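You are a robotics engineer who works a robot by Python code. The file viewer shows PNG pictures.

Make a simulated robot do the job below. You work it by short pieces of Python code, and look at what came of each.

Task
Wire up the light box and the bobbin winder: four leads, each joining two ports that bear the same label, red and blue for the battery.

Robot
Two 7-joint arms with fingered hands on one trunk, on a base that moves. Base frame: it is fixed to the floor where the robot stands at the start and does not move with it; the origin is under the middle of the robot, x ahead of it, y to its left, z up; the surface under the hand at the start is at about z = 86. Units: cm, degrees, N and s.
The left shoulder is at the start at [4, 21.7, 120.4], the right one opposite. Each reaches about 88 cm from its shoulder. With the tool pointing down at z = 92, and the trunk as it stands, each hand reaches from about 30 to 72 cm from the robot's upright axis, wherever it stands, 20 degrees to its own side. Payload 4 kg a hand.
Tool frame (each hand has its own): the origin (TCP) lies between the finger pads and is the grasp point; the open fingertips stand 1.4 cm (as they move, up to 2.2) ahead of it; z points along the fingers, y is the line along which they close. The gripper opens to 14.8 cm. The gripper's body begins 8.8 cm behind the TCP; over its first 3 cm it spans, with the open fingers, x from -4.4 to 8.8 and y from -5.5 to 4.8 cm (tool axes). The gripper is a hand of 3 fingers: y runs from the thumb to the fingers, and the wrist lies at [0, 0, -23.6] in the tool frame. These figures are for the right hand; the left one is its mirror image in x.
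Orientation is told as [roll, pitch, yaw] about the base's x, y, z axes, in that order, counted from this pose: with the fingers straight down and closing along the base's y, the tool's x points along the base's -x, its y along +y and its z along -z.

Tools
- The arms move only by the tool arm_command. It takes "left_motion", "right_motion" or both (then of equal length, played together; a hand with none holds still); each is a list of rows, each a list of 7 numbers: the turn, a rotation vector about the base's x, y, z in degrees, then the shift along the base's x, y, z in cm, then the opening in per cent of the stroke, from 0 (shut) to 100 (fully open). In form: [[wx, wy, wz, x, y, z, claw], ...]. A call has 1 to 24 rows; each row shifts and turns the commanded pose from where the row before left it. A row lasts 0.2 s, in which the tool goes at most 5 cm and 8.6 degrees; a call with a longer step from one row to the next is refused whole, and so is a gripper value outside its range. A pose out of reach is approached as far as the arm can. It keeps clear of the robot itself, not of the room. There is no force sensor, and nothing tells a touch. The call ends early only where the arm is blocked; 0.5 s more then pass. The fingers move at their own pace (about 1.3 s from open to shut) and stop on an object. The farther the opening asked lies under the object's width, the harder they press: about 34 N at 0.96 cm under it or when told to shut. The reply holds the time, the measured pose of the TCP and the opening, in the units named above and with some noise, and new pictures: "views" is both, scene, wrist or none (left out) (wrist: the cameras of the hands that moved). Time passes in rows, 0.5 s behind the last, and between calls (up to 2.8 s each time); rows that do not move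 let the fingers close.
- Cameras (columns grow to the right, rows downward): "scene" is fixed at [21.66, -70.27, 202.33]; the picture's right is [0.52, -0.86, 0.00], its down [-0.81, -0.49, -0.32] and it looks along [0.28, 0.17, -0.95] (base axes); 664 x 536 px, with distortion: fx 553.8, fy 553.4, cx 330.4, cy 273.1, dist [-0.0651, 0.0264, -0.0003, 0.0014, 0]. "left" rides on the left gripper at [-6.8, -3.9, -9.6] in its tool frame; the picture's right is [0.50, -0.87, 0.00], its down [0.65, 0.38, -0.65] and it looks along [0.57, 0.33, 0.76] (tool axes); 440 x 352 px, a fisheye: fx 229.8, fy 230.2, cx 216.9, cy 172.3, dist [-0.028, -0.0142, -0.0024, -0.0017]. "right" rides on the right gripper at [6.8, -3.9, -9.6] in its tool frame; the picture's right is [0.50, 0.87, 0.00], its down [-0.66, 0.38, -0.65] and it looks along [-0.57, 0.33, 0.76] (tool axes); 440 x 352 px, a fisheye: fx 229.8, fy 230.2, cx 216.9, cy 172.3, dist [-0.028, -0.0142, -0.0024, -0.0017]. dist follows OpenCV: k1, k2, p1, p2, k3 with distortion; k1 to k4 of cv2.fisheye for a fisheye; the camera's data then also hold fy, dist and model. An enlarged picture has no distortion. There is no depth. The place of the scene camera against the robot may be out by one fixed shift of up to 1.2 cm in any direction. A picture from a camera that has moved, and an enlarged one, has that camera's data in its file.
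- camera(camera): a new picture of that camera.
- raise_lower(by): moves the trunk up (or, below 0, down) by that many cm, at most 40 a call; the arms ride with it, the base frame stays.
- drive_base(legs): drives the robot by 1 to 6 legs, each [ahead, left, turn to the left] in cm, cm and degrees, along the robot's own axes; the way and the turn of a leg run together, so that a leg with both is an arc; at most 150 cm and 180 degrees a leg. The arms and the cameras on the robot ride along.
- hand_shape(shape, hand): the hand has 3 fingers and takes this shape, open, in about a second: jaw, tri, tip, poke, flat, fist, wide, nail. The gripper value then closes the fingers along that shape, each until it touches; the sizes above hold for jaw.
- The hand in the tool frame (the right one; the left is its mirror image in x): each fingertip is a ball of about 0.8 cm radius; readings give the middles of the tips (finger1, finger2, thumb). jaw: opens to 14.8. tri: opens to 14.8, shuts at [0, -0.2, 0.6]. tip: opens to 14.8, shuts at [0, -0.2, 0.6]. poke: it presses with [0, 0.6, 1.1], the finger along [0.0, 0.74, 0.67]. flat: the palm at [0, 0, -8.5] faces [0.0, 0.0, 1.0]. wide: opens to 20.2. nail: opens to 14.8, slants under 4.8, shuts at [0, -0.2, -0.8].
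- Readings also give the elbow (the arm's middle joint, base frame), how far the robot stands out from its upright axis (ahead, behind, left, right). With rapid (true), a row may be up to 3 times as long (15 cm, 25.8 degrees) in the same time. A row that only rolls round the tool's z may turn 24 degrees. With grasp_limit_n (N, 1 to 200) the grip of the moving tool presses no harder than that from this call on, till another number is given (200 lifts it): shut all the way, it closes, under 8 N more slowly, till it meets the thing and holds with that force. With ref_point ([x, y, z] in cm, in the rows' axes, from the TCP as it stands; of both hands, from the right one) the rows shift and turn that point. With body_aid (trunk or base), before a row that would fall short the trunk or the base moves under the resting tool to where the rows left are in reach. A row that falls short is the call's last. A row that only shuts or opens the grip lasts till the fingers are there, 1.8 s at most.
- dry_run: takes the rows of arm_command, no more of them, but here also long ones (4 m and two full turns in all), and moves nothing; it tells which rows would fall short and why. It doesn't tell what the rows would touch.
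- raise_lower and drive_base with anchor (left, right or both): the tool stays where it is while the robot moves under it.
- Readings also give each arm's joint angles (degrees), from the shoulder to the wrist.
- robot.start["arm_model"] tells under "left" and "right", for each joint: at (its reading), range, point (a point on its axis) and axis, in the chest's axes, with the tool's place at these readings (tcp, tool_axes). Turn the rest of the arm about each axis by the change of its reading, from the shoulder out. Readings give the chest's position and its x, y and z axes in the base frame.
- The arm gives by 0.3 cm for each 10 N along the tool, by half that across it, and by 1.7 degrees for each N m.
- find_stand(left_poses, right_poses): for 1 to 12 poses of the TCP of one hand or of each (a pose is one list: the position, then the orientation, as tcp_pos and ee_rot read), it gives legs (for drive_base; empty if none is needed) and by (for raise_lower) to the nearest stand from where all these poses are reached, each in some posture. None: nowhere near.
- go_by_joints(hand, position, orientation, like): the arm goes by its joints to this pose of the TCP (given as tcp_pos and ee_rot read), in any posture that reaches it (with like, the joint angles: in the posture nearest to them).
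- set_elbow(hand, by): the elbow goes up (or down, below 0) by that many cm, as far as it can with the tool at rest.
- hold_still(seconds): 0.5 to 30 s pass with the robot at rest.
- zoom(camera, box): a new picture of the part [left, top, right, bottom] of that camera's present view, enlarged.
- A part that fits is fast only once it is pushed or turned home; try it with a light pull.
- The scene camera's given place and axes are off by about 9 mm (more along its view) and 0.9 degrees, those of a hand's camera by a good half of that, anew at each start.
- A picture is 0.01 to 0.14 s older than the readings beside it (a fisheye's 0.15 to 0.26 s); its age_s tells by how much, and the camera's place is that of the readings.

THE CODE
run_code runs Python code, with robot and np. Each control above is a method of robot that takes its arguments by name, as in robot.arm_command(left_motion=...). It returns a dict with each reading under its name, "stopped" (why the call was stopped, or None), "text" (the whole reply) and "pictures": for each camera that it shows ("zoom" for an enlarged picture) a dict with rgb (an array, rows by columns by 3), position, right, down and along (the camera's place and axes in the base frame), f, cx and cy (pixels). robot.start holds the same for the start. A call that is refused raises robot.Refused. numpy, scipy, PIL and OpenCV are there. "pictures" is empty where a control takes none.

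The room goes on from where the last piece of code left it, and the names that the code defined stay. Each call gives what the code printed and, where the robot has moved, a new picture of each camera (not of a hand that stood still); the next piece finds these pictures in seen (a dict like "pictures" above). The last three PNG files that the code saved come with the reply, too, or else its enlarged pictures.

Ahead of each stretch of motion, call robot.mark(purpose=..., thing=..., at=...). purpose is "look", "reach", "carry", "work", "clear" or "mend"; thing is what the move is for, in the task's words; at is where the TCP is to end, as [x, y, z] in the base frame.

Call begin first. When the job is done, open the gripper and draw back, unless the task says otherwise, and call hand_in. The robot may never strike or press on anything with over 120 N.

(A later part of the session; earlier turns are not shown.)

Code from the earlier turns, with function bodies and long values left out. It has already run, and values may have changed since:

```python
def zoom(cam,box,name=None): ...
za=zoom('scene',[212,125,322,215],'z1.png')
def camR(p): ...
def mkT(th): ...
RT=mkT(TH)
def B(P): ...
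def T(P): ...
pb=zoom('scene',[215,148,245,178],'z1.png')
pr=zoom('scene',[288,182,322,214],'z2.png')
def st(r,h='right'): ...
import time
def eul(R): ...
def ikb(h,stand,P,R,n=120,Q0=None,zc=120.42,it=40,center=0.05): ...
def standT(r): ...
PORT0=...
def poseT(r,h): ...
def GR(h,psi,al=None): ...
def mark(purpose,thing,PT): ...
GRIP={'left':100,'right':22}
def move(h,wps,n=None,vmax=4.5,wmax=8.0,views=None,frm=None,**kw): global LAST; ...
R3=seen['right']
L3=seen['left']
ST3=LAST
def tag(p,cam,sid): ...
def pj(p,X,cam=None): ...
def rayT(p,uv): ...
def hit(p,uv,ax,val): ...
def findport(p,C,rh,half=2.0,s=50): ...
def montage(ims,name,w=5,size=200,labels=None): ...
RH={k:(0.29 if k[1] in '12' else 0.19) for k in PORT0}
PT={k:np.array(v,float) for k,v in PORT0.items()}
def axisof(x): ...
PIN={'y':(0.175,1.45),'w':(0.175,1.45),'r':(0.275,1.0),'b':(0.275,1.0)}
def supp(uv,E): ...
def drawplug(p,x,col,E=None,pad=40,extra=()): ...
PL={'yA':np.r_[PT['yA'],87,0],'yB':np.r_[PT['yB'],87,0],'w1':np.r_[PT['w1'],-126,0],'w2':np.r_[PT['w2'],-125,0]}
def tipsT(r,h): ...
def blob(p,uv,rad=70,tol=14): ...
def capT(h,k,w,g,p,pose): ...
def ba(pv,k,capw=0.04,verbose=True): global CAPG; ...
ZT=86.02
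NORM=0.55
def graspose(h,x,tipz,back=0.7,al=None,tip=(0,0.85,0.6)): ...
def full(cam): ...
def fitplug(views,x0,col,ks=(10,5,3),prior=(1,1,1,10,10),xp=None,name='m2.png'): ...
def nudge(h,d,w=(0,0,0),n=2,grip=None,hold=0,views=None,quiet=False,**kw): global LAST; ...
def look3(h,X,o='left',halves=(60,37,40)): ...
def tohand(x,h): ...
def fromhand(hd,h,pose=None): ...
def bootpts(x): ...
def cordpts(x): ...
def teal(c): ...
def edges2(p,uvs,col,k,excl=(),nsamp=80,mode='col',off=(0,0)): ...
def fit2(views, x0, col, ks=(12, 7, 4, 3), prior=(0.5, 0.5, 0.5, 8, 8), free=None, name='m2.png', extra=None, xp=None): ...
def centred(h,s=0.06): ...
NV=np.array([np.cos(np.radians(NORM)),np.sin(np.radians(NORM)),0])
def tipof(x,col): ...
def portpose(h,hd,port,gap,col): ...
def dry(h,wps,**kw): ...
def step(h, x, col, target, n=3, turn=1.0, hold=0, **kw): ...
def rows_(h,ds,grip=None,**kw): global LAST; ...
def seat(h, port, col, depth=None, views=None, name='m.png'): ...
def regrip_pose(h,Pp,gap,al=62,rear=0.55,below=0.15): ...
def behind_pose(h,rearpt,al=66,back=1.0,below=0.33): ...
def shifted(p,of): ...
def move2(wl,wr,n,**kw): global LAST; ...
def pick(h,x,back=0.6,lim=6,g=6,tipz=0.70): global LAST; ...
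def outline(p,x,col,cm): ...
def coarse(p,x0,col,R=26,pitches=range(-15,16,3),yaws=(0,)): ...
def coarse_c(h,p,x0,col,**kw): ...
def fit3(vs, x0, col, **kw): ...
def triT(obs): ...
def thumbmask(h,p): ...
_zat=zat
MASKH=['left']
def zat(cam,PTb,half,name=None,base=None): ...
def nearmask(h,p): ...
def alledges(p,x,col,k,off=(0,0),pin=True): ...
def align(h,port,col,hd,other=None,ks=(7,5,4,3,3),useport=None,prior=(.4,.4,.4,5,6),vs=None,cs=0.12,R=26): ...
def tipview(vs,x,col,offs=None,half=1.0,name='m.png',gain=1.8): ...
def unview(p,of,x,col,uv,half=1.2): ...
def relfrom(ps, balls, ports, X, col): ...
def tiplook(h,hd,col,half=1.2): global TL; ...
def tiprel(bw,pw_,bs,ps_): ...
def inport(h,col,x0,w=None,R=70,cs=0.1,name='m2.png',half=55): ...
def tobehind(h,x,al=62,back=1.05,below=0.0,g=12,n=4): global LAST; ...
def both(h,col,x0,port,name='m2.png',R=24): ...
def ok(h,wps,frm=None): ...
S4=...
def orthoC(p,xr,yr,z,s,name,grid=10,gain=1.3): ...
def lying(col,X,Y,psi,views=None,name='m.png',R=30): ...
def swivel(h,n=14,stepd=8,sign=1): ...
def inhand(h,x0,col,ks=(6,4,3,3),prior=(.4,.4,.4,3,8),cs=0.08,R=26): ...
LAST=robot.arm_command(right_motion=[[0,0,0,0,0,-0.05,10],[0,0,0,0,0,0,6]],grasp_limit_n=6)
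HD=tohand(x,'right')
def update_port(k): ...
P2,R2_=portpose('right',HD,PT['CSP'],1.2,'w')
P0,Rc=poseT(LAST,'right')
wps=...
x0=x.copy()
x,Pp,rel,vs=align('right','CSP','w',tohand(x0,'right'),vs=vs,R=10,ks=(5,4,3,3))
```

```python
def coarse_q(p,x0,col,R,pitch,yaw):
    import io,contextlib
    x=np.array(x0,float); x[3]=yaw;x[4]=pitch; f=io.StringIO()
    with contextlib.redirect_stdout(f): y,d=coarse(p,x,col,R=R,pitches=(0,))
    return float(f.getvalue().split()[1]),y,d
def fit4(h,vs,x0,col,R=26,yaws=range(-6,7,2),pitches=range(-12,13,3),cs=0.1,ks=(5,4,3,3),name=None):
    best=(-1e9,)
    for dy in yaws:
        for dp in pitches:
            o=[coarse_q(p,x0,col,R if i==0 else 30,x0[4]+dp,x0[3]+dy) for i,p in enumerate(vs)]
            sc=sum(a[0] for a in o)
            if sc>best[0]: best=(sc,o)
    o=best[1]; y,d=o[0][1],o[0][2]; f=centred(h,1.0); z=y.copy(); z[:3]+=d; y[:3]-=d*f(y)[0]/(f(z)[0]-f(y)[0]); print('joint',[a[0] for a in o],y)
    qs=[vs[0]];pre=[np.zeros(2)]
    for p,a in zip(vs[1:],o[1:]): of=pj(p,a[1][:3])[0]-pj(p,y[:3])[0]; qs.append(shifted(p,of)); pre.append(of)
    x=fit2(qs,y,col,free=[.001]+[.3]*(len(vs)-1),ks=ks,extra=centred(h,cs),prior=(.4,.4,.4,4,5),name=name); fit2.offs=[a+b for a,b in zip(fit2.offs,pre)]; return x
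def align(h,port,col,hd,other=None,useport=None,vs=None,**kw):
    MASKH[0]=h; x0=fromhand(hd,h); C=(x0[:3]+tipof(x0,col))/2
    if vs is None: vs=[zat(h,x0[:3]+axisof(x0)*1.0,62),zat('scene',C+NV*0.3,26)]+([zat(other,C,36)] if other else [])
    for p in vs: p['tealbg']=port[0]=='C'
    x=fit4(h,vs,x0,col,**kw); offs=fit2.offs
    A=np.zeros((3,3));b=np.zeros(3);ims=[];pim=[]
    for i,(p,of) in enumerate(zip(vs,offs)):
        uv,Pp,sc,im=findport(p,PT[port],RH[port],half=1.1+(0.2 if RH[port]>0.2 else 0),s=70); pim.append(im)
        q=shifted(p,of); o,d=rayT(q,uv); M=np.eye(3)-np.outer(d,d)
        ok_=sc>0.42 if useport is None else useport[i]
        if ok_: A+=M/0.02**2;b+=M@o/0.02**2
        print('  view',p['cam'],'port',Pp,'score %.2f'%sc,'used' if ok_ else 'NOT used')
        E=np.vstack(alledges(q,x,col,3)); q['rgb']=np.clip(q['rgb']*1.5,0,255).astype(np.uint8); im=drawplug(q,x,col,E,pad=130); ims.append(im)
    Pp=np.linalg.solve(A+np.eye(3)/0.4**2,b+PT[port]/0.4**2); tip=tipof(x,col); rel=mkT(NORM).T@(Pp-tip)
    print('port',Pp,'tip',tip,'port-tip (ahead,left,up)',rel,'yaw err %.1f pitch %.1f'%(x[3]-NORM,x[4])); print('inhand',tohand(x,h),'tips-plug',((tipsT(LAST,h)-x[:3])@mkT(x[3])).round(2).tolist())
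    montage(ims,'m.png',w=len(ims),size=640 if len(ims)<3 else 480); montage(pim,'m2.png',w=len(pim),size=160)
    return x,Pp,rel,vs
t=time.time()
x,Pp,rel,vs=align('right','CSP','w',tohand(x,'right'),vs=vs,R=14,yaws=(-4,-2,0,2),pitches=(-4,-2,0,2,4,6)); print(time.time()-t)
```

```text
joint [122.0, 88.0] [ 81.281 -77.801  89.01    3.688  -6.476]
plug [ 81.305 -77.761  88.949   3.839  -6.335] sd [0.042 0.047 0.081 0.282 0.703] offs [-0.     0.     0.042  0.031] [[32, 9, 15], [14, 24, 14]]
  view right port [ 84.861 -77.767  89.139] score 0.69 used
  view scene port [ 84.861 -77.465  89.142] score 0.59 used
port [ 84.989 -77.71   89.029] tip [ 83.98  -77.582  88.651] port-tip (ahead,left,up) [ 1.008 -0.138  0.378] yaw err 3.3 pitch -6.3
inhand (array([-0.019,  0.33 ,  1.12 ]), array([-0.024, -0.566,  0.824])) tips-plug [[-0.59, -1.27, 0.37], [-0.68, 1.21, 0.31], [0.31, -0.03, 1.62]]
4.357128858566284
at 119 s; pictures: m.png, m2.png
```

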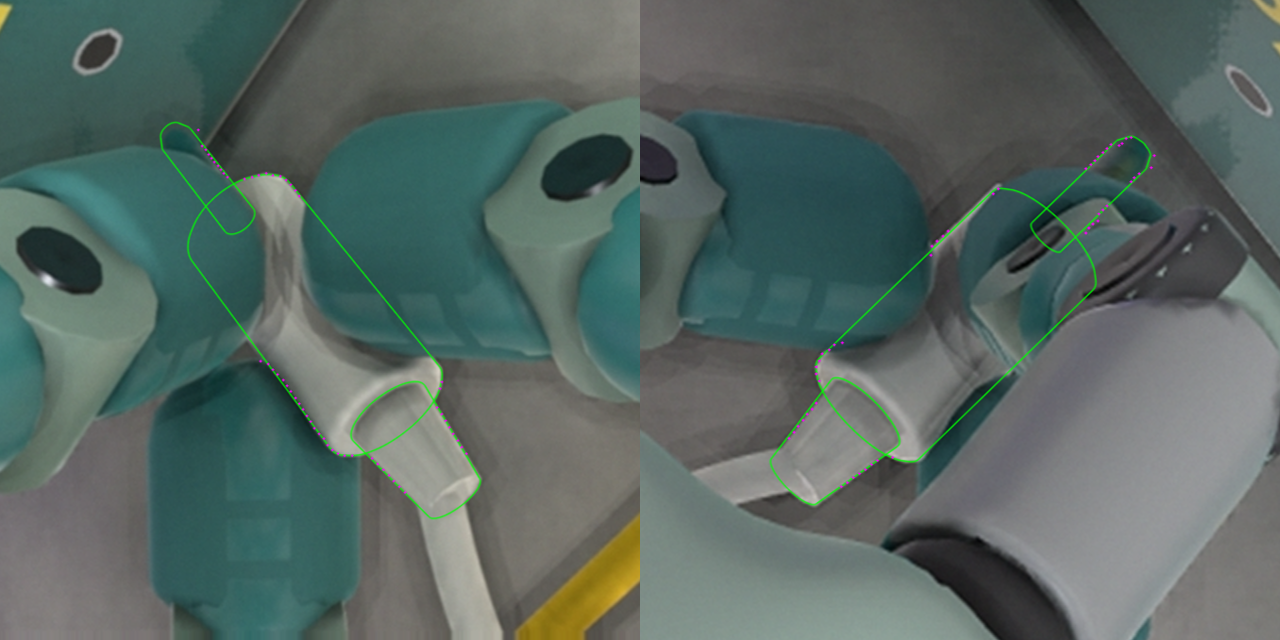

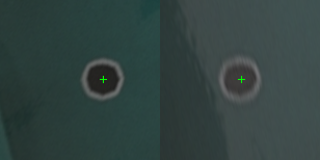

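```python
HD=tohand(x,'right'); mark('work','white lead',poseT(LAST,'right')[0]+NV*2.2)
step('right',x,'w',Pp-NV*0.35,n=3)
x,Pp,rel,vs=align('right','CSP','w',HD,R=14,yaws=(-2,0,2),pitches=(-4,-2,0,2,4))
```

```text
t 120.2 stopped None right tcp [43.37, -103.49, 90.01] T [ 81.175 -77.471  90.01 ] rot [-55.5, 0.1, 65.6] w 1.64
   tips [[1.27, 0.43, 0.46], [-1.21, 0.55, 0.37], [0.02, -1.1, 0.29]] q [87.5, 28.9, -121.4, 112.4, 28.0, -69.3, -55.2] elbow [ 50.142 -98.734 117.76 ]
   asked [0.531 0.06  0.004] went [0.501 0.328 0.08 ] turn [ 0.493 -6.294 -3.264]
joint [123.0, 83.0] [ 82.077 -77.507  88.794   0.586   1.973]
plug [ 82.013 -77.568  88.894  -1.808   4.236] sd [0.059 0.047 0.075 0.415 0.883] offs [ 0.    -0.     0.054 -0.027] [[31, 9, 16], [6, 19, 2]]
  view right port [ 84.861 -77.836  89.131] score 0.66 used
  view scene port [ 84.861 -77.46   89.135] score 0.57 used
port [ 84.904 -77.723  88.994] tip [ 84.701 -77.653  89.093] port-tip (ahead,left,up) [ 0.202 -0.072 -0.099] yaw err -2.4 pitch 4.2
inhand (array([0.083, 0.445, 1.324]), array([ 0.018, -0.626,  0.78 ])) tips-plug [[-0.68, -1.2, 0.5], [-0.87, 1.28, 0.45], [0.02, 0.07, 1.86]]
at 120 s; pictures: scene, right, m.png, m2.png
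```

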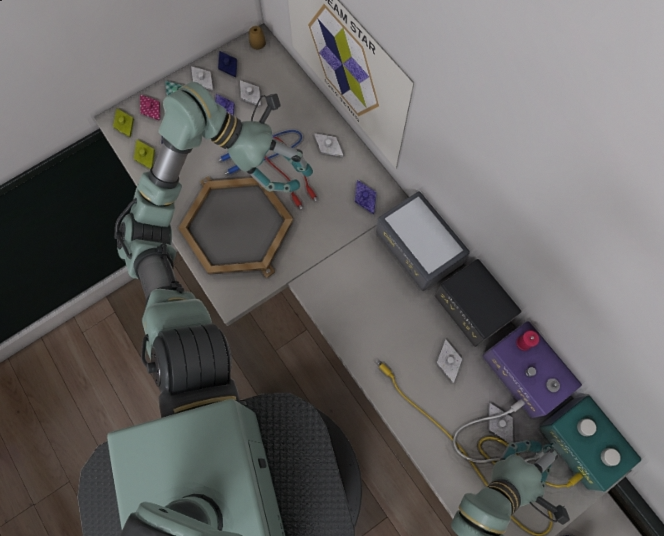

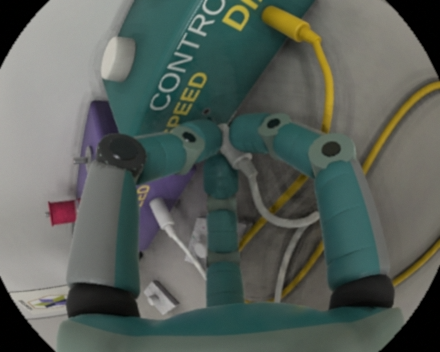

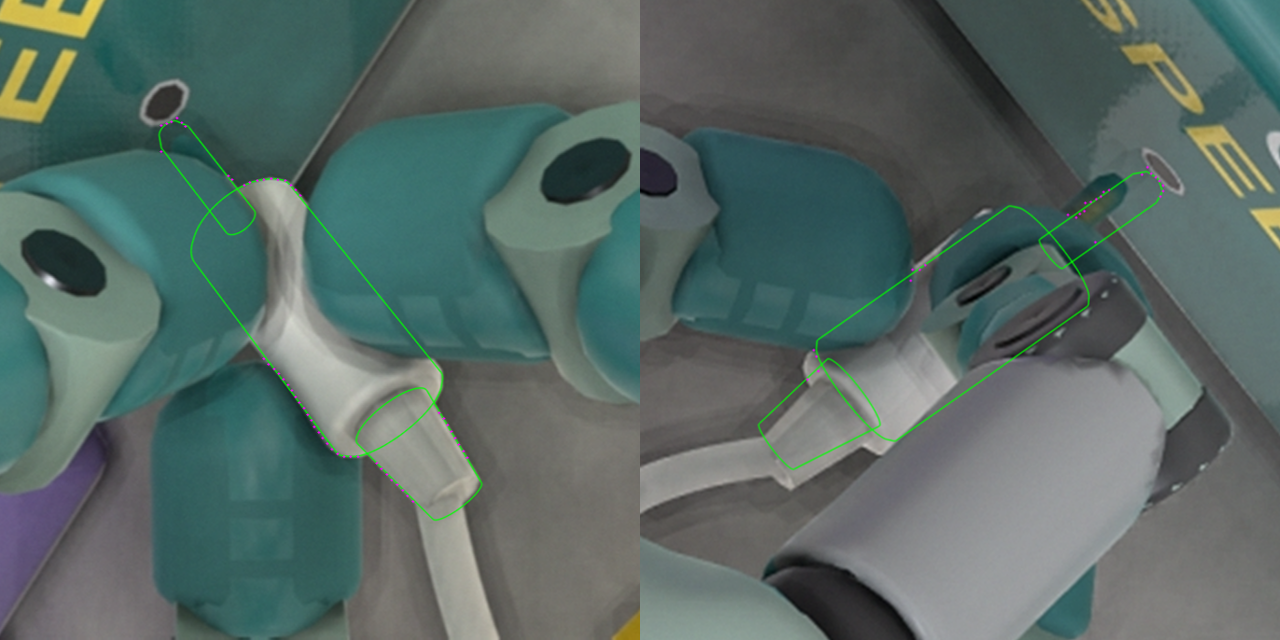

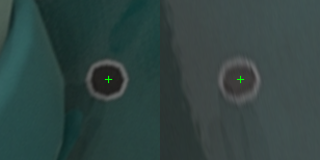

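```python
x=tiplook('right',HD,'w')
```

```text
px/cm 250.98093771119676 scale 2.7777777777777777
px/cm 251.24425881364132 scale 4.109589041095891
at 123 s; pictures: m.png
```

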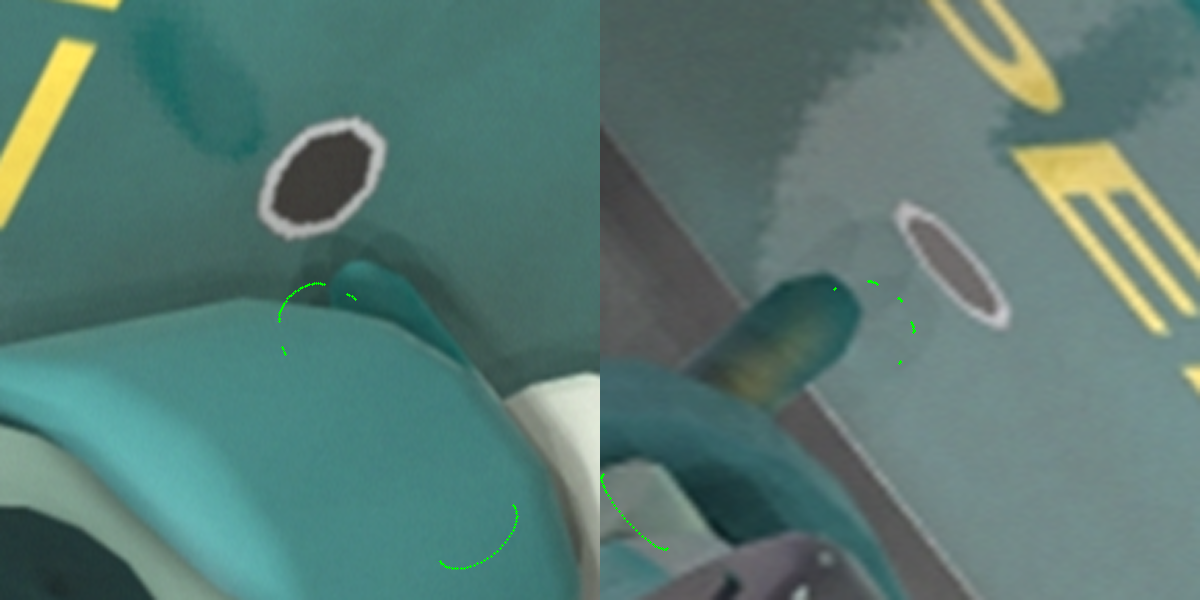

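```python
rel=tiprel((376,306),(322,178),(217,317),(352,266))
MOUNT={}
for h,p in (('right',R3),('left',L3)):
    P_,R_=poseT(ST3,h); Rn=camR(p)@RT; MOUNT[h]=(R_.T@(T(p['position'])-P_),Rn@R_); print(MOUNT[h])
def sync(h):
    # take the tool pose that goes with the present pictures
    p=full(h); U,_,Vt=np.linalg.svd(MOUNT[h][1]); M=U@Vt; U,_,Vt=np.linalg.svd(camR(p)@RT); Rn=U@Vt
    R_=Rn.T@M; P_=T(p['position'])-R_@MOUNT[h][0]; d=P_-poseT(LAST,h)[0]
    LAST[h+'_tcp_pos']=list(B(P_)); LAST[h+'_ee_rot']=list(eul(RT@R_))
    if np.linalg.norm(d)>0.03: print('sync',h,d)
sync('right')
```

```text
port-tip [ 0.401 -0.164  0.013] resid [ 0.004  0.01   0.011 -0.001]
(array([ 6.814, -3.867, -9.646]), array([[ 0.497,  0.868, -0.   ],
       [-0.655,  0.375, -0.656],
       [-0.569,  0.326,  0.755]]))
(array([-6.707, -3.886, -9.699]), array([[ 0.499, -0.867, -0.003],
       [ 0.654,  0.379, -0.654],
       [ 0.568,  0.325,  0.756]]))
sync right [ 0.064 -0.233 -0.064]
at 125 s; pictures: none, as the robot has not moved
```

```python
def rigid(p):
    h=p['cam']
    if h=='scene': return p
    P_,R_=poseT(LAST,h); U,_,Vt=np.linalg.svd(MOUNT[h][1]); Rn=(U@Vt)@R_.T@RT.T
    p['position']=B(P_+R_@MOUNT[h][0]); p['right'],p['down'],p['along']=Rn; p.pop('_R',None); return p
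def zat(cam,PTb,half,name=None):
    p=rigid(full(cam)); u=pj(p,PTb)[0]; H,W=p['rgb'].shape[:2]; u=np.clip(u,[half,half],[W-half,H-half])
    q=rigid(tag(zoom(cam,[int(u[0]-half),int(u[1]-half),int(u[0]+half),int(u[1]+half)],name),cam,p['sid']))
    if cam=='scene': q['mask']=MASKH[0]
    return q
rows_('right',[(0.05,-0.17,0.02),(0.15,0,0),(0.3,0,0),(0.4,0,0),(0.42,0,0)])
x0=fromhand(HD,'right'); x0[:3]+=[-0.1,0,-0.1]
x=inport('right','w',x0,R=40)
vs=seat('right','CSP','w',depth=0.5)
```

```text
t 128.1 stopped None right tcp [44.66, -104.14, 89.96] T [ 82.617 -77.55   89.96 ] rot [-55.5, 0.2, 65.6] w 1.7
   tips [[1.16, 0.45, 0.43], [-1.13, 0.43, 0.3], [0.02, -1.1, 0.29]] q [87.7, 27.8, -121.3, 109.4, 28.1, -66.8, -56.4] elbow [ 50.996 -98.066 117.67 ]
   asked [ 1.32 -0.17  0.02] went [1.379 0.141 0.014] turn [ 0.157  0.176 -0.102]
coarse 124 [ 82.989 -77.507  88.813   0.55    4.   ] 14 14
plug [ 82.932 -77.593  88.914  -0.125   2.185] sd [0.049 0.047 0.077 0.752 1.425] offs [ 0. -0.] [[34, 9, 17]]
tips-plug [[-0.24, -1.12, 0.44], [-0.28, 1.17, 0.52], [0.55, 0.01, 1.79]]
at 129 s; pictures: scene, right, m2.png, m.png
```

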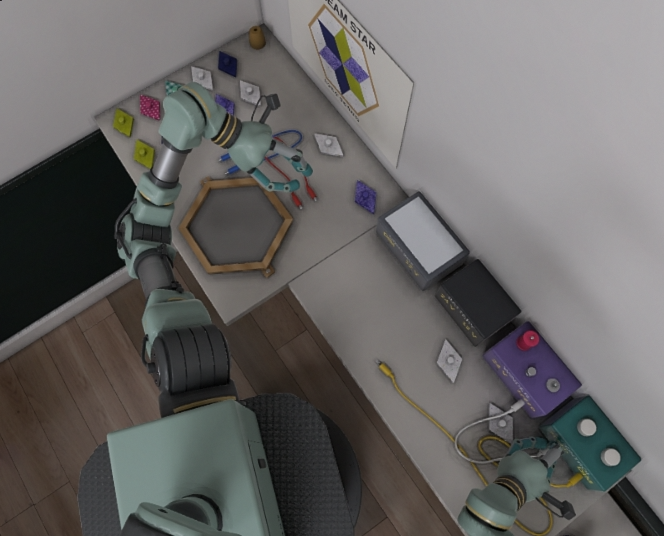

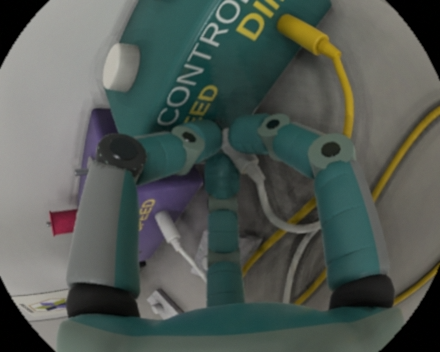

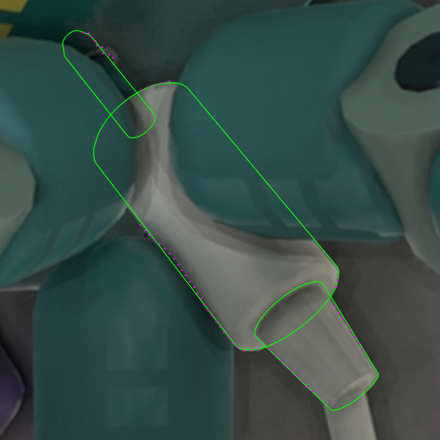

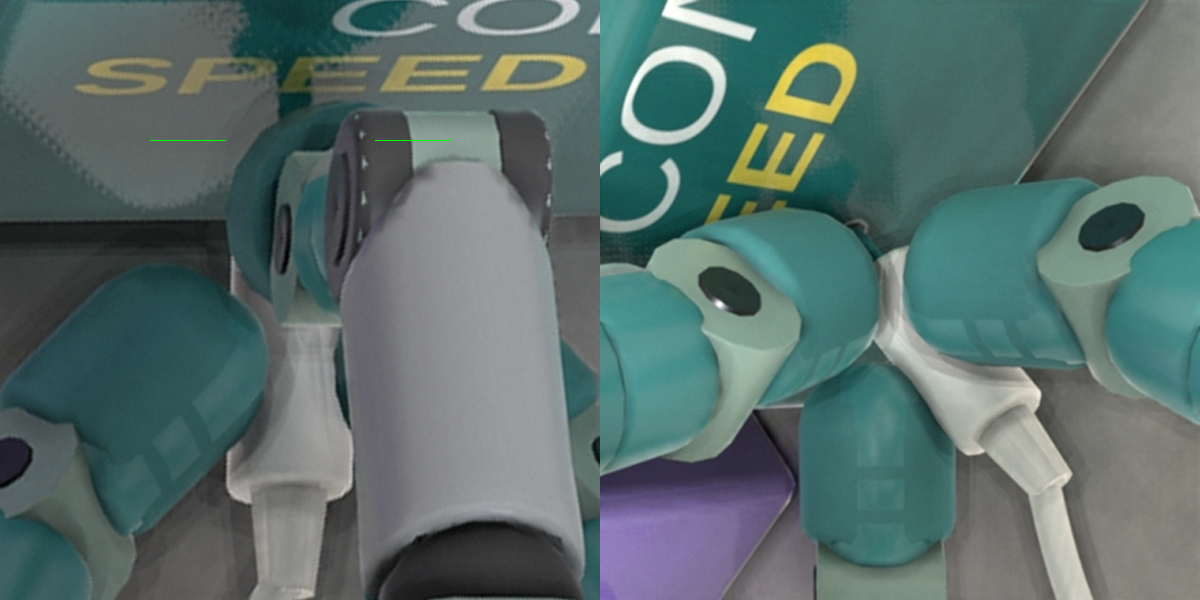

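```python
rows_('right',[(0.05,-0.13,0),(0.15,0,0),(0.12,0,0)])
x=inport('right','w',x+[0.2,0,0,0,0],R=30)
vs=seat('right','CSP','w',depth=0.5)
```

```text
t 131.9 stopped None right tcp [44.83, -104.47, 89.97] T [ 82.905 -77.785  89.97 ] rot [-55.5, 0.1, 65.6] w 1.48
   tips [[1.0, 0.48, 0.36], [-1.08, 0.55, 0.37], [0.02, -0.96, 0.29]] q [88.0, 27.8, -121.3, 108.7, 28.0, -65.6, -56.9] elbow [ 50.93  -98.291 117.98 ]
   asked [ 0.32 -0.13  0.  ] went [ 0.286 -0.237  0.01 ] turn [ 0.1   -0.001  0.   ]
coarse 131 [ 82.897 -77.783  88.666   0.55    4.   ] 26 2
plug [ 82.874 -77.78   88.676   0.608   4.325] sd [0.053 0.061 0.102 0.723 1.481] offs [ 0. -0.] [[33, 11, 18]]
tips-plug [[0.03, -1.01, 0.7], [0.05, 1.07, 0.63], [0.81, -0.04, 1.92]]
at 132 s; pictures: scene, right, m2.png, m.png
```

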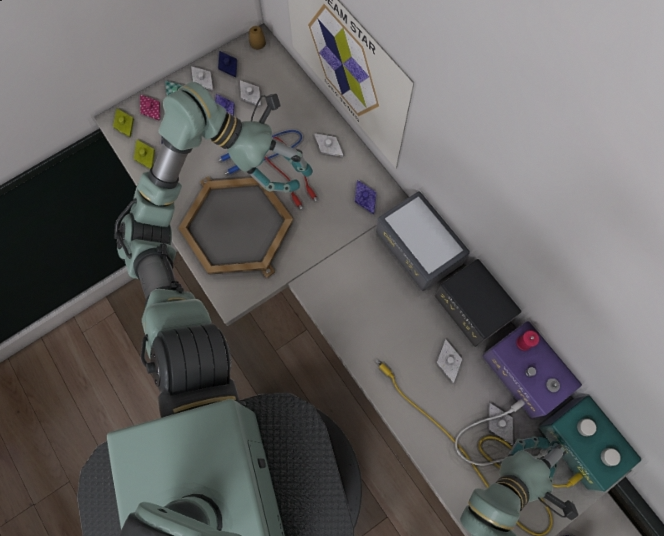

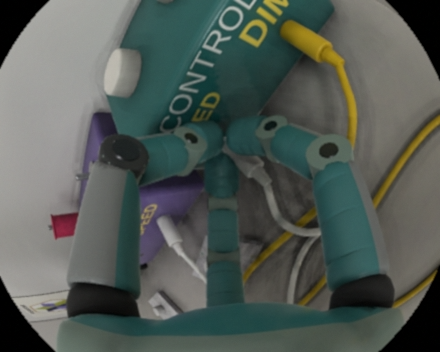

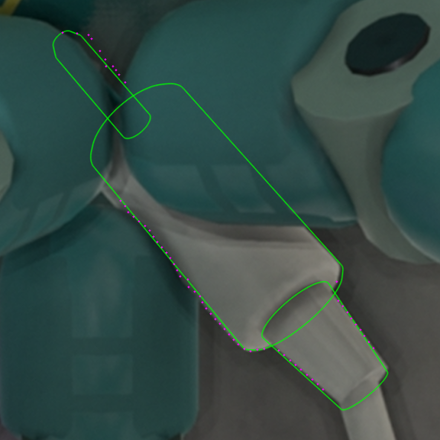

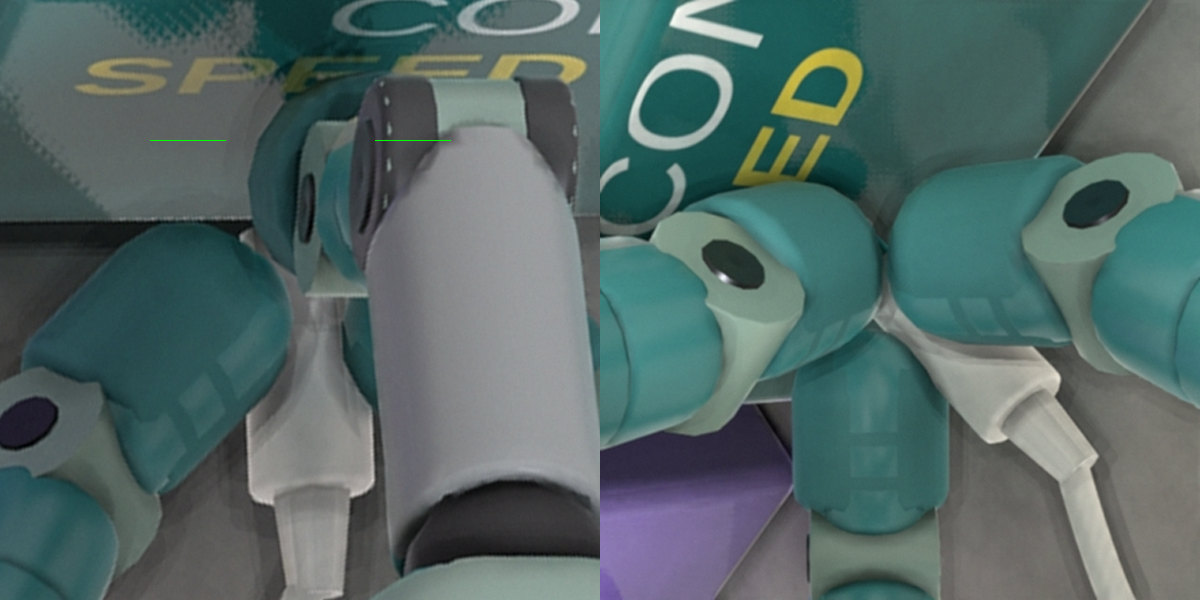

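```python
xl=np.r_[x[0],-77.72,88.88,NORM,0]
tobehind('right',xl,g=13)
x=both('right','w',x,'CSP')
```

```text
t 134.0 stopped None right tcp [42.62, -103.38, 89.78] T [ 80.443 -77.671  89.78 ] rot [-62.0, 0.4, 66.9] w 1.89
   tips [[1.58, 0.95, 0.6], [-1.59, 0.93, 0.58], [-0.03, -1.67, 0.68]] q [82.3, 31.8, -120.0, 114.1, 16.6, -72.4, -52.3] elbow [ 48.751 -99.996 115.13 ]
aim [ 80.279 -77.745  89.691]
coarse 174 [ 82.808 -77.514  88.784   0.55    5.   ] -10 12
plug [ 82.717 -77.573  88.896   1.049   5.456] sd [0.084 0.057 0.088 0.814 1.327] offs [-0.  0.] [[60, 12, 12]]
tips-plug [[-2.19, -1.66, -0.23], [-2.2, 1.51, -0.22], [-0.89, -0.04, 2.04]]
at 134 s; pictures: scene, right, m2.png, m.png
```

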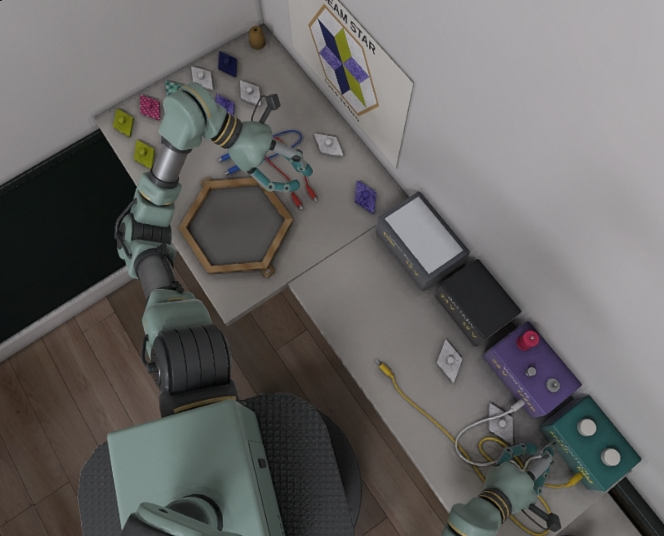

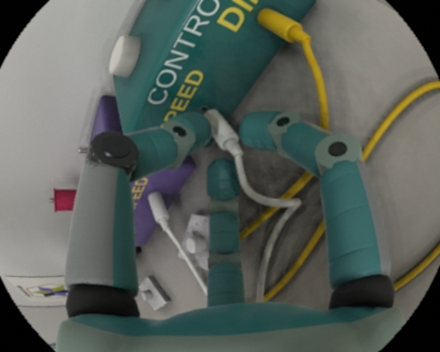

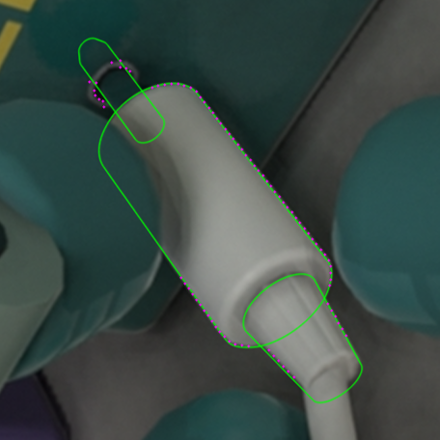

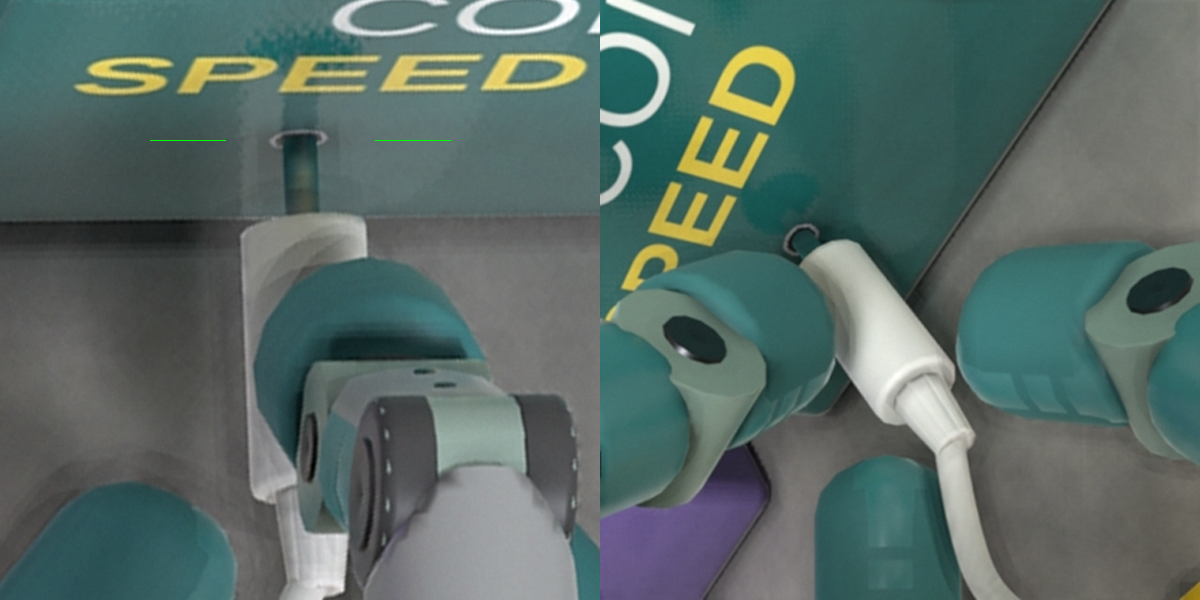

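```python
mark('work','white lead',poseT(LAST,'right')[0]+NV*1.2)
rows_('right',[(0,0,-0.28,10),(0,0,0,5),(0.1,0.1,0.25,5),(0.25,0.07,0.17,5),(0.4,0,0,5),(0.45,0,0,5),(0.45,0,0,5),(0.3,0,0,5)],grasp_limit_n=9); print(LAST['chest position'])
vs=seat('right','CSP','w',depth=0.3)
```

```text
t 136.6 stopped None right tcp [43.56, -103.74, 89.67] T [ 81.449 -77.624  89.67 ] rot [-61.6, 0.2, 66.9] w 1.15
   tips [[0.87, 0.6, 0.39], [-0.89, 0.54, 0.39], [-0.02, -0.53, 0.13]] q [82.5, 30.4, -119.7, 111.1, 17.1, -69.6, -53.3] elbow [ 49.597 -99.386 114.93 ]
   asked [1.95 0.17 0.14] went [ 1.006  0.037 -0.11 ] turn [ 0.197  0.402 -0.002]
[4.23, -58.34, 120.54]
at 137 s; pictures: scene, right, m.png
```

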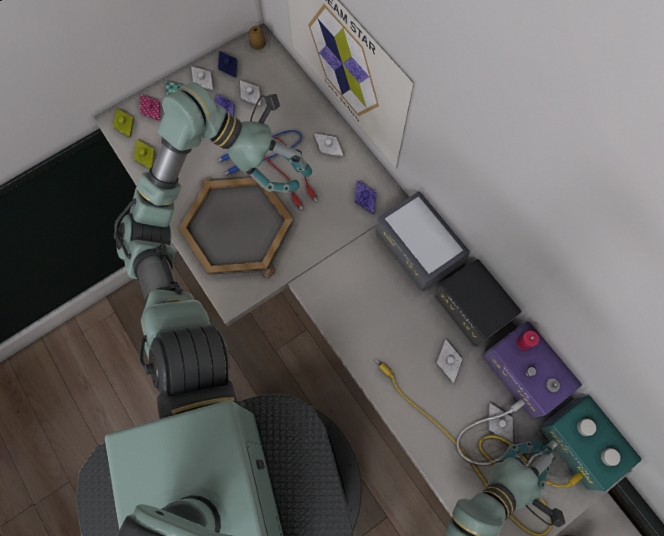

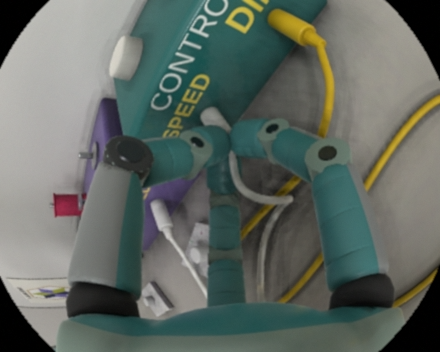

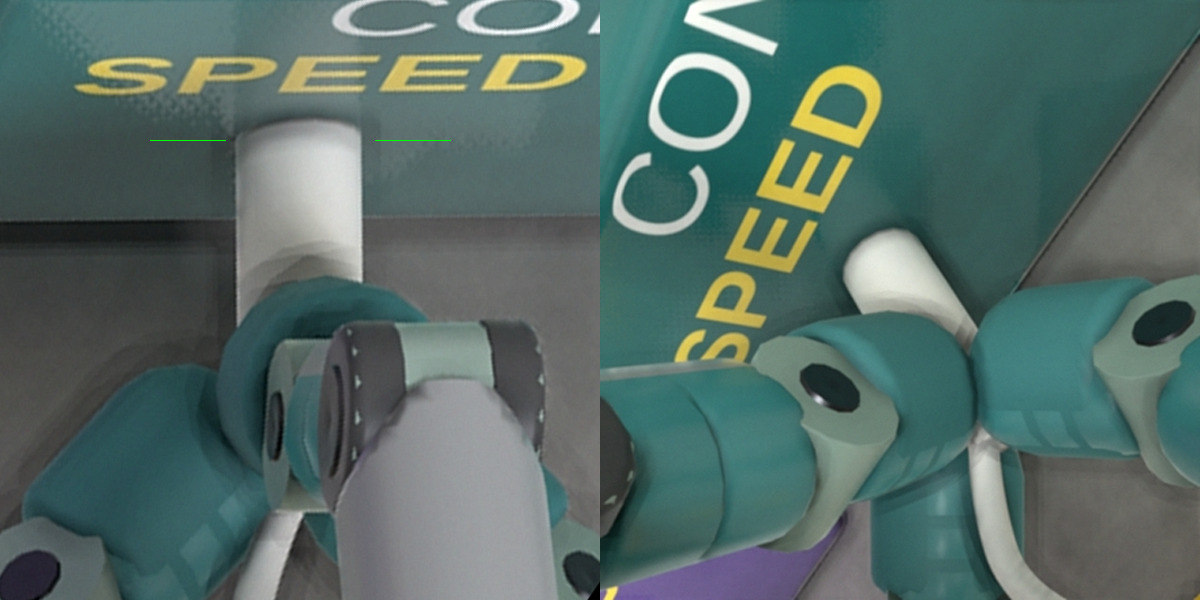

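```python
mark('work','white lead',poseT(LAST,'right')[0]-NV*0.5)
rows_('right',[(-0.55,0,0),(-0.55,0,0),(-0.25,0,0),(-0.15,0,0),(0,0,0.05,17)])
vs=seat('right','CSP','w',depth=0.0)
zt=tag(zoom('scene',[70,370,400,536]),'scene',None)
orthoC(zt,(0,65),(-80,-15),100,10,'o1.png',grid=5,gain=2.0); print(standT(LAST))
```

```text
t 138.3 stopped None right tcp [43.07, -103.41, 89.88] T [ 80.868 -77.518  89.88 ] rot [-62.0, 0.1, 67.0] w 2.62
   tips [[1.78, 1.0, 0.58], [-1.81, 0.99, 0.61], [-0.01, -1.99, 0.58]] q [82.1, 31.4, -119.4, 113.5, 17.1, -72.1, -52.9] elbow [ 49.161 -99.762 114.89 ]
   asked [-1.5   0.    0.05] went [-0.58   0.112  0.21 ] turn [ 0.104 -0.399  0.101]
[ 27.301 -51.65  -18.7  ]
at 138 s; pictures: scene, right, m.png, o1.png
```

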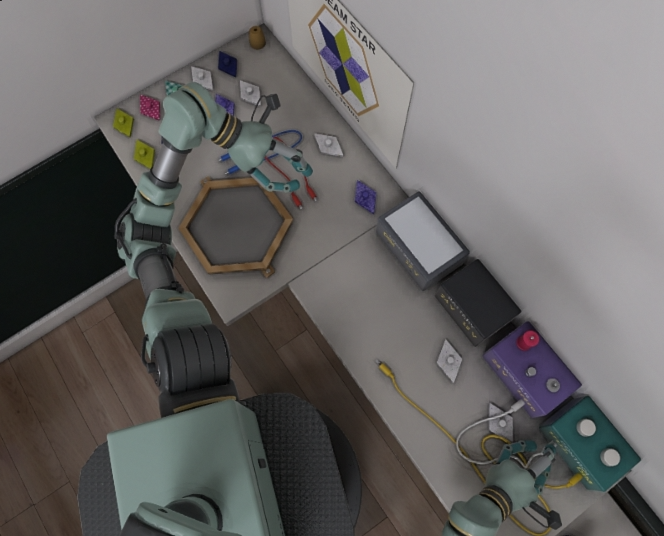

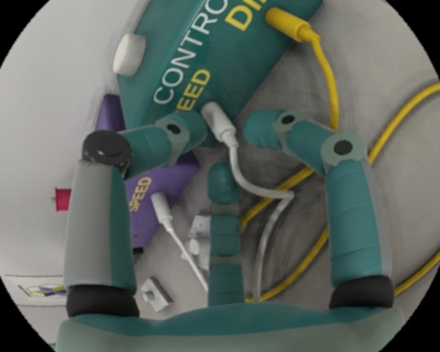

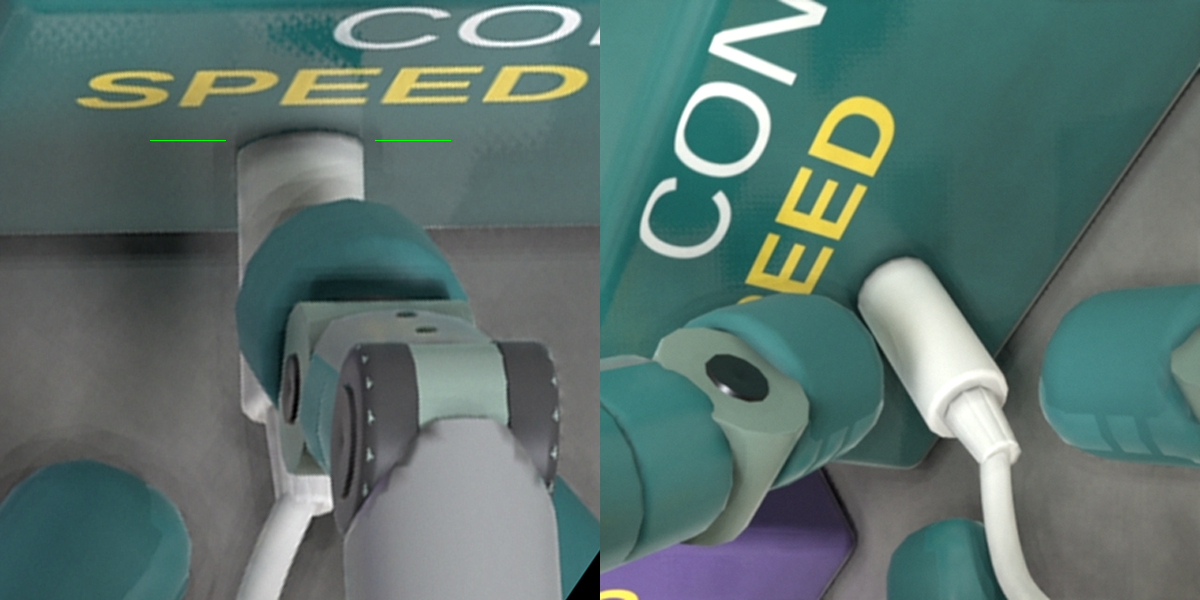

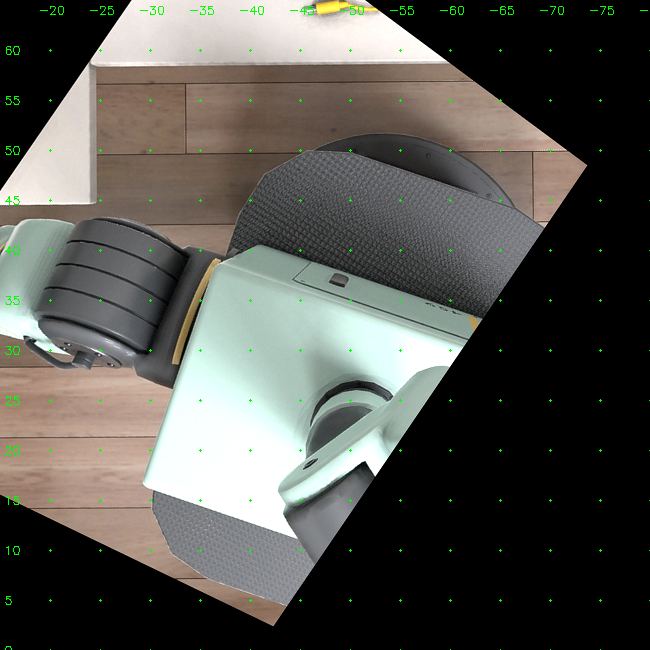

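```python
MASKH[0]=None
PL['yB']=lying('y',66.4,-46.7,100)
def asif(wps,s_new,s_now=None):
    # poses wanted at stand s_new, as seen from the present stand
    s0=standT(LAST) if s_now is None else s_now; Q=mkT(s0[2]-s_new[2]); o0=np.array([s0[0],s0[1],0]);o1=np.array([s_new[0],s_new[1],0])
    return [(o0+Q@(np.array(P)-o1),Q@R,g) for P,R,g in wps]
HN=(np.array([0,0.33,1.15]),np.array([0,-0.574,0.819]))
Pg,Rg=graspose('right',PL['yB'],ZT+0.5,back=0.5); Pi,Ri=portpose('right',HN,PT['LDIM'],-1.4,'y')
P0,Rc=poseT(LAST,'right'); upr=(P0+[-1.0,0,2.5],Rc,17)
for sn in ((20,-37,12),(18,-33,5),(17,-28,0)):
    job=asif([(Pg+[0.5,-3,12],Rg,17),(Pg,Rg,6),(Pg+[0,2,8],Rg,6),((68,-32,97),GR('right',50),6),(Pi+[-6,0,2],Ri,6),(Pi,GR('right',NORM,62),6)],sn)
    for mid in (((74,-76,98),GR('right',15),17),((72,-72,99),GR('right',40),17),((70,-78,100),GR('right',35,40),17)):
        print(sn,np.round(job[0][0]),ok('right',[upr,mid]+job)[:130])
```

```text
coarse 297 [ 66.376 -46.86   86.605 100.      0.   ] 4 8
plug [ 66.381 -46.87   86.621  99.15    0.004] sd [0.007 0.012 0.03  0.207 0.492] offs [ 0. -0.] [[90, 44, 22]]
(20, -37, 12) [ 61. -87. 100.] every row is in reach
(20, -37, 12) [ 61. -87. 100.] every row is in reach
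(20, -37, 12) [ 61. -87. 100.] right hand would fall short: row 6 (row 6: the arm would meet the robot's body; short by 4.9 cm and 17.0 degrees; another posture 
(18, -33, 5) [ 65. -87. 100.] every row is in reach
(18, -33, 5) [ 65. -87. 100.] every row is in reach
(18, -33, 5) [ 65. -87. 100.] right hand would fall short: row 4, 6 (row 4: joint 6, 7 at its end (1 is at the shoulder); short by 4.4 cm and 0.0 degrees; anoth
(17, -28, 0) [ 67. -89. 100.] every row is in reach
(17, -28, 0) [ 67. -89. 100.] every row is in reach
(17, -28, 0) [ 67. -89. 100.] right hand would fall short: row 4, 5, 7, 8 (row 4: joint 5, 6, 7 at its end (1 is at the shoulder); short by 10.4 cm and 0.0 degr
at 138 s; pictures: scene, m.png
```

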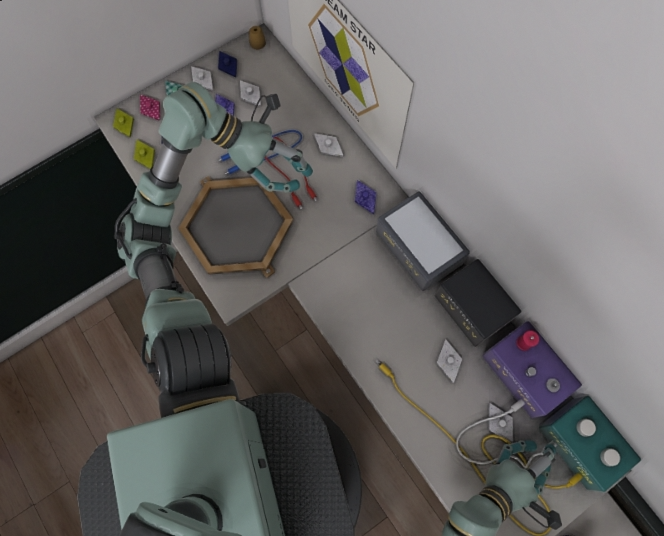

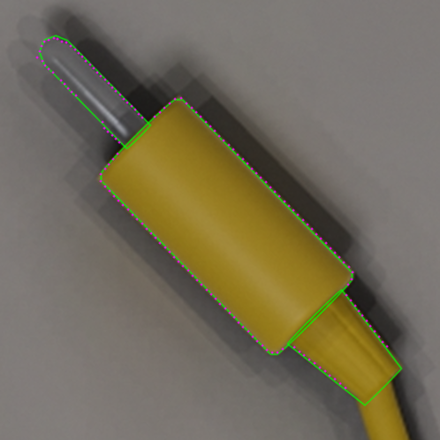

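```python
for n,p,a,b in (('r1',pr,(393,122),(502,310)),('r2',pr,(168,240),(276,430)),('b1',pb,(352,135),(150,230)),('b2',pb,(460,332),(255,428))):
    A,Bq=hit(p,a,2,ZT+.6),hit(p,b,2,ZT+.6); d=(Bq-A)/np.linalg.norm(Bq-A); PL[n]=np.r_[A+d*1.3,np.degrees(np.arctan2(d[1],d[0])),0]; print(n,PL[n],np.linalg.norm(Bq-A))
PIN['r']=PIN['b']=(0.275,0.95)
ims=[]
for n,p in (('r1',pr),('r2',pr),('b1',pb),('b2',pb)):
    PL[n]=fit2([p],PL[n],n[0],ks=(10,6,4,3),prior=(.5,.5,.01,6,.5),name=None); ims.append(drawplug(p,PL[n],n[0]))
montage(ims,'m.png',w=4,size=330)
orthoC(S4,(42,96),(-28,45),86.3,12,'o1.png',grid=5); orthoC(za if 'cam' in za else tag(za,'scene',None),(60,90),(-12,22),86.3,24,'o2.png',grid=5)
def marg(h,stand,zc,P,R):
    o=ikb(h,stand,P,R,zc=zc,n=80); return (round(o[0][0]),np.round(o[0][1]).astype(int).tolist(),np.round(o[0][2]).astype(int).tolist()) if o else None
for stand in ((17,-5,-35),(17,-12,-35),(17,-18,-30),(17,-12,-45),(17,-20,-45)):
    for zc in (120,127,133):
        print(stand,zc,[marg('left',stand,zc,*graspose('left',PL['b1'],ZT+.5,0.5,al)) for al in (55,45)])
```

```text
r1 [ 76.224  -4.892  86.62  -96.254   0.   ] 3.5367974696425066
r2 [ 72.365  -4.603  86.62  -96.219   0.   ] 3.541874886293817
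b1 [ 64.98   14.448  86.62  174.065   0.   ] 3.429220890892104
b2 [ 64.574  10.59   86.62  173.72    0.   ] 3.4480622398708403
plug [ 76.184  -4.972  86.62  -93.907   0.068] sd [0.005 0.012 0.01  0.197 0.466] offs [0. 0.] [[87, 36, 14]]
plug [ 72.333  -4.696  86.62  -93.692   0.107] sd [0.005 0.013 0.01  0.201 0.466] offs [0. 0.] [[88, 36, 14]]
plug [ 65.016  14.459  86.62  174.234  -0.025] sd [0.011 0.008 0.01  0.365 0.491] offs [0. 0.] [[87, 37, 20]]
plug [ 64.612  10.584  86.62  174.5    -0.044] sd [0.011 0.008 0.01  0.351 0.494] offs [0. 0.] [[87, 43, 20]]
(17, -5, -35) 120 [(30, [81, 7, 115, 73, -86, -126, -3], [66, -4, 113]), (26, [84, 3, 112, 85, -86, -113, -17], [65, -7, 115])]
(17, -5, -35) 127 [(32, [71, 9, 115, 63, 13, 128, 91], [65, -2, 114]), (27, [74, 4, 113, 77, -78, -114, -13], [64, -5, 116])]
(17, -5, -35) 133 [(33, [62, 12, 114, 49, 19, 131, 97], [64, 1, 116]), (29, [66, 6, 113, 67, -71, -115, -7], [63, -3, 118])]
(17, -12, -35) 120 [(37, [76, 14, 110, 71, -84, -127, -10], [67, -7, 111]), (34, [82, 11, 111, 83, -89, -111, -24], [67, -9, 114])]
(17, -12, -35) 127 [(35, [67, 16, 112, 60, -73, -129, -3], [66, -4, 113]), (35, [72, 12, 112, 74, -80, -112, -19], [66, -7, 115])]
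(17, -12, -35) 133 [(33, [59, 20, 113, 45, -65, -131, 7], [64, -1, 115]), (36, [62, 13, 110, 64, -68, -116, -12], [64, -5, 116])]
(17, -18, -30) 120 [(36, [76, 17, 110, 62, -85, -128, -9], [66, -6, 111]), (37, [81, 14, 109, 75, -89, -112, -24], [67, -9, 113])]
(17, -18, -30) 127 [(34, [67, 20, 113, 50, 10, 129, 86], [65, -3, 113]), (37, [70, 14, 108, 66, -77, -116, -18], [65, -7, 114])]
(17, -18, -30) 133 [(27, [56, 50, -110, 29, -109, 132, 128], [62, 11, 118]), (40, [61, 17, 107, 55, -67, -118, -10], [63, -5, 116])]
(17, -12, -45) 120 [(38, [72, 24, 109, 77, -81, -125, -19], [69, -9, 109]), (43, [72, 20, 104, 88, -75, -120, -30], [68, -11, 109])]
(17, -12, -45) 127 [(35, [62, 24, 112, 66, -71, -128, -11], [67, -7, 111]), (41, [61, 20, 106, 80, -63, -123, -23], [66, -10, 110])]
(17, -12, -45) 133 [(33, [53, 26, 114, 53, -61, -130, -2], [66, -4, 113]), (39, [54, 20, 108, 70, -55, -123, -16], [65, -7, 113])]
(17, -20, -45) 120 [(37, [67, 34, 110, 68, -81, -125, -23], [70, -10, 108]), (43, [67, 31, 104, 80, -74, -119, -35], [69, -12, 108])]
(17, -20, -45) 127 [(34, [56, 35, 113, 57, -69, -128, -14], [68, -8, 110]), (39, [56, 30, 108, 71, -63, -122, -27], [67, -10, 110])]
(17, -20, -45) 133 [(38, [28, 70, -80, 41, -107, 124, 134], [64, 10, 120]), (38, [47, 30, 109, 61, -51, -125, -17], [65, -8, 112])]
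at 138 s; pictures: m.png, o1.png, o2.png
```

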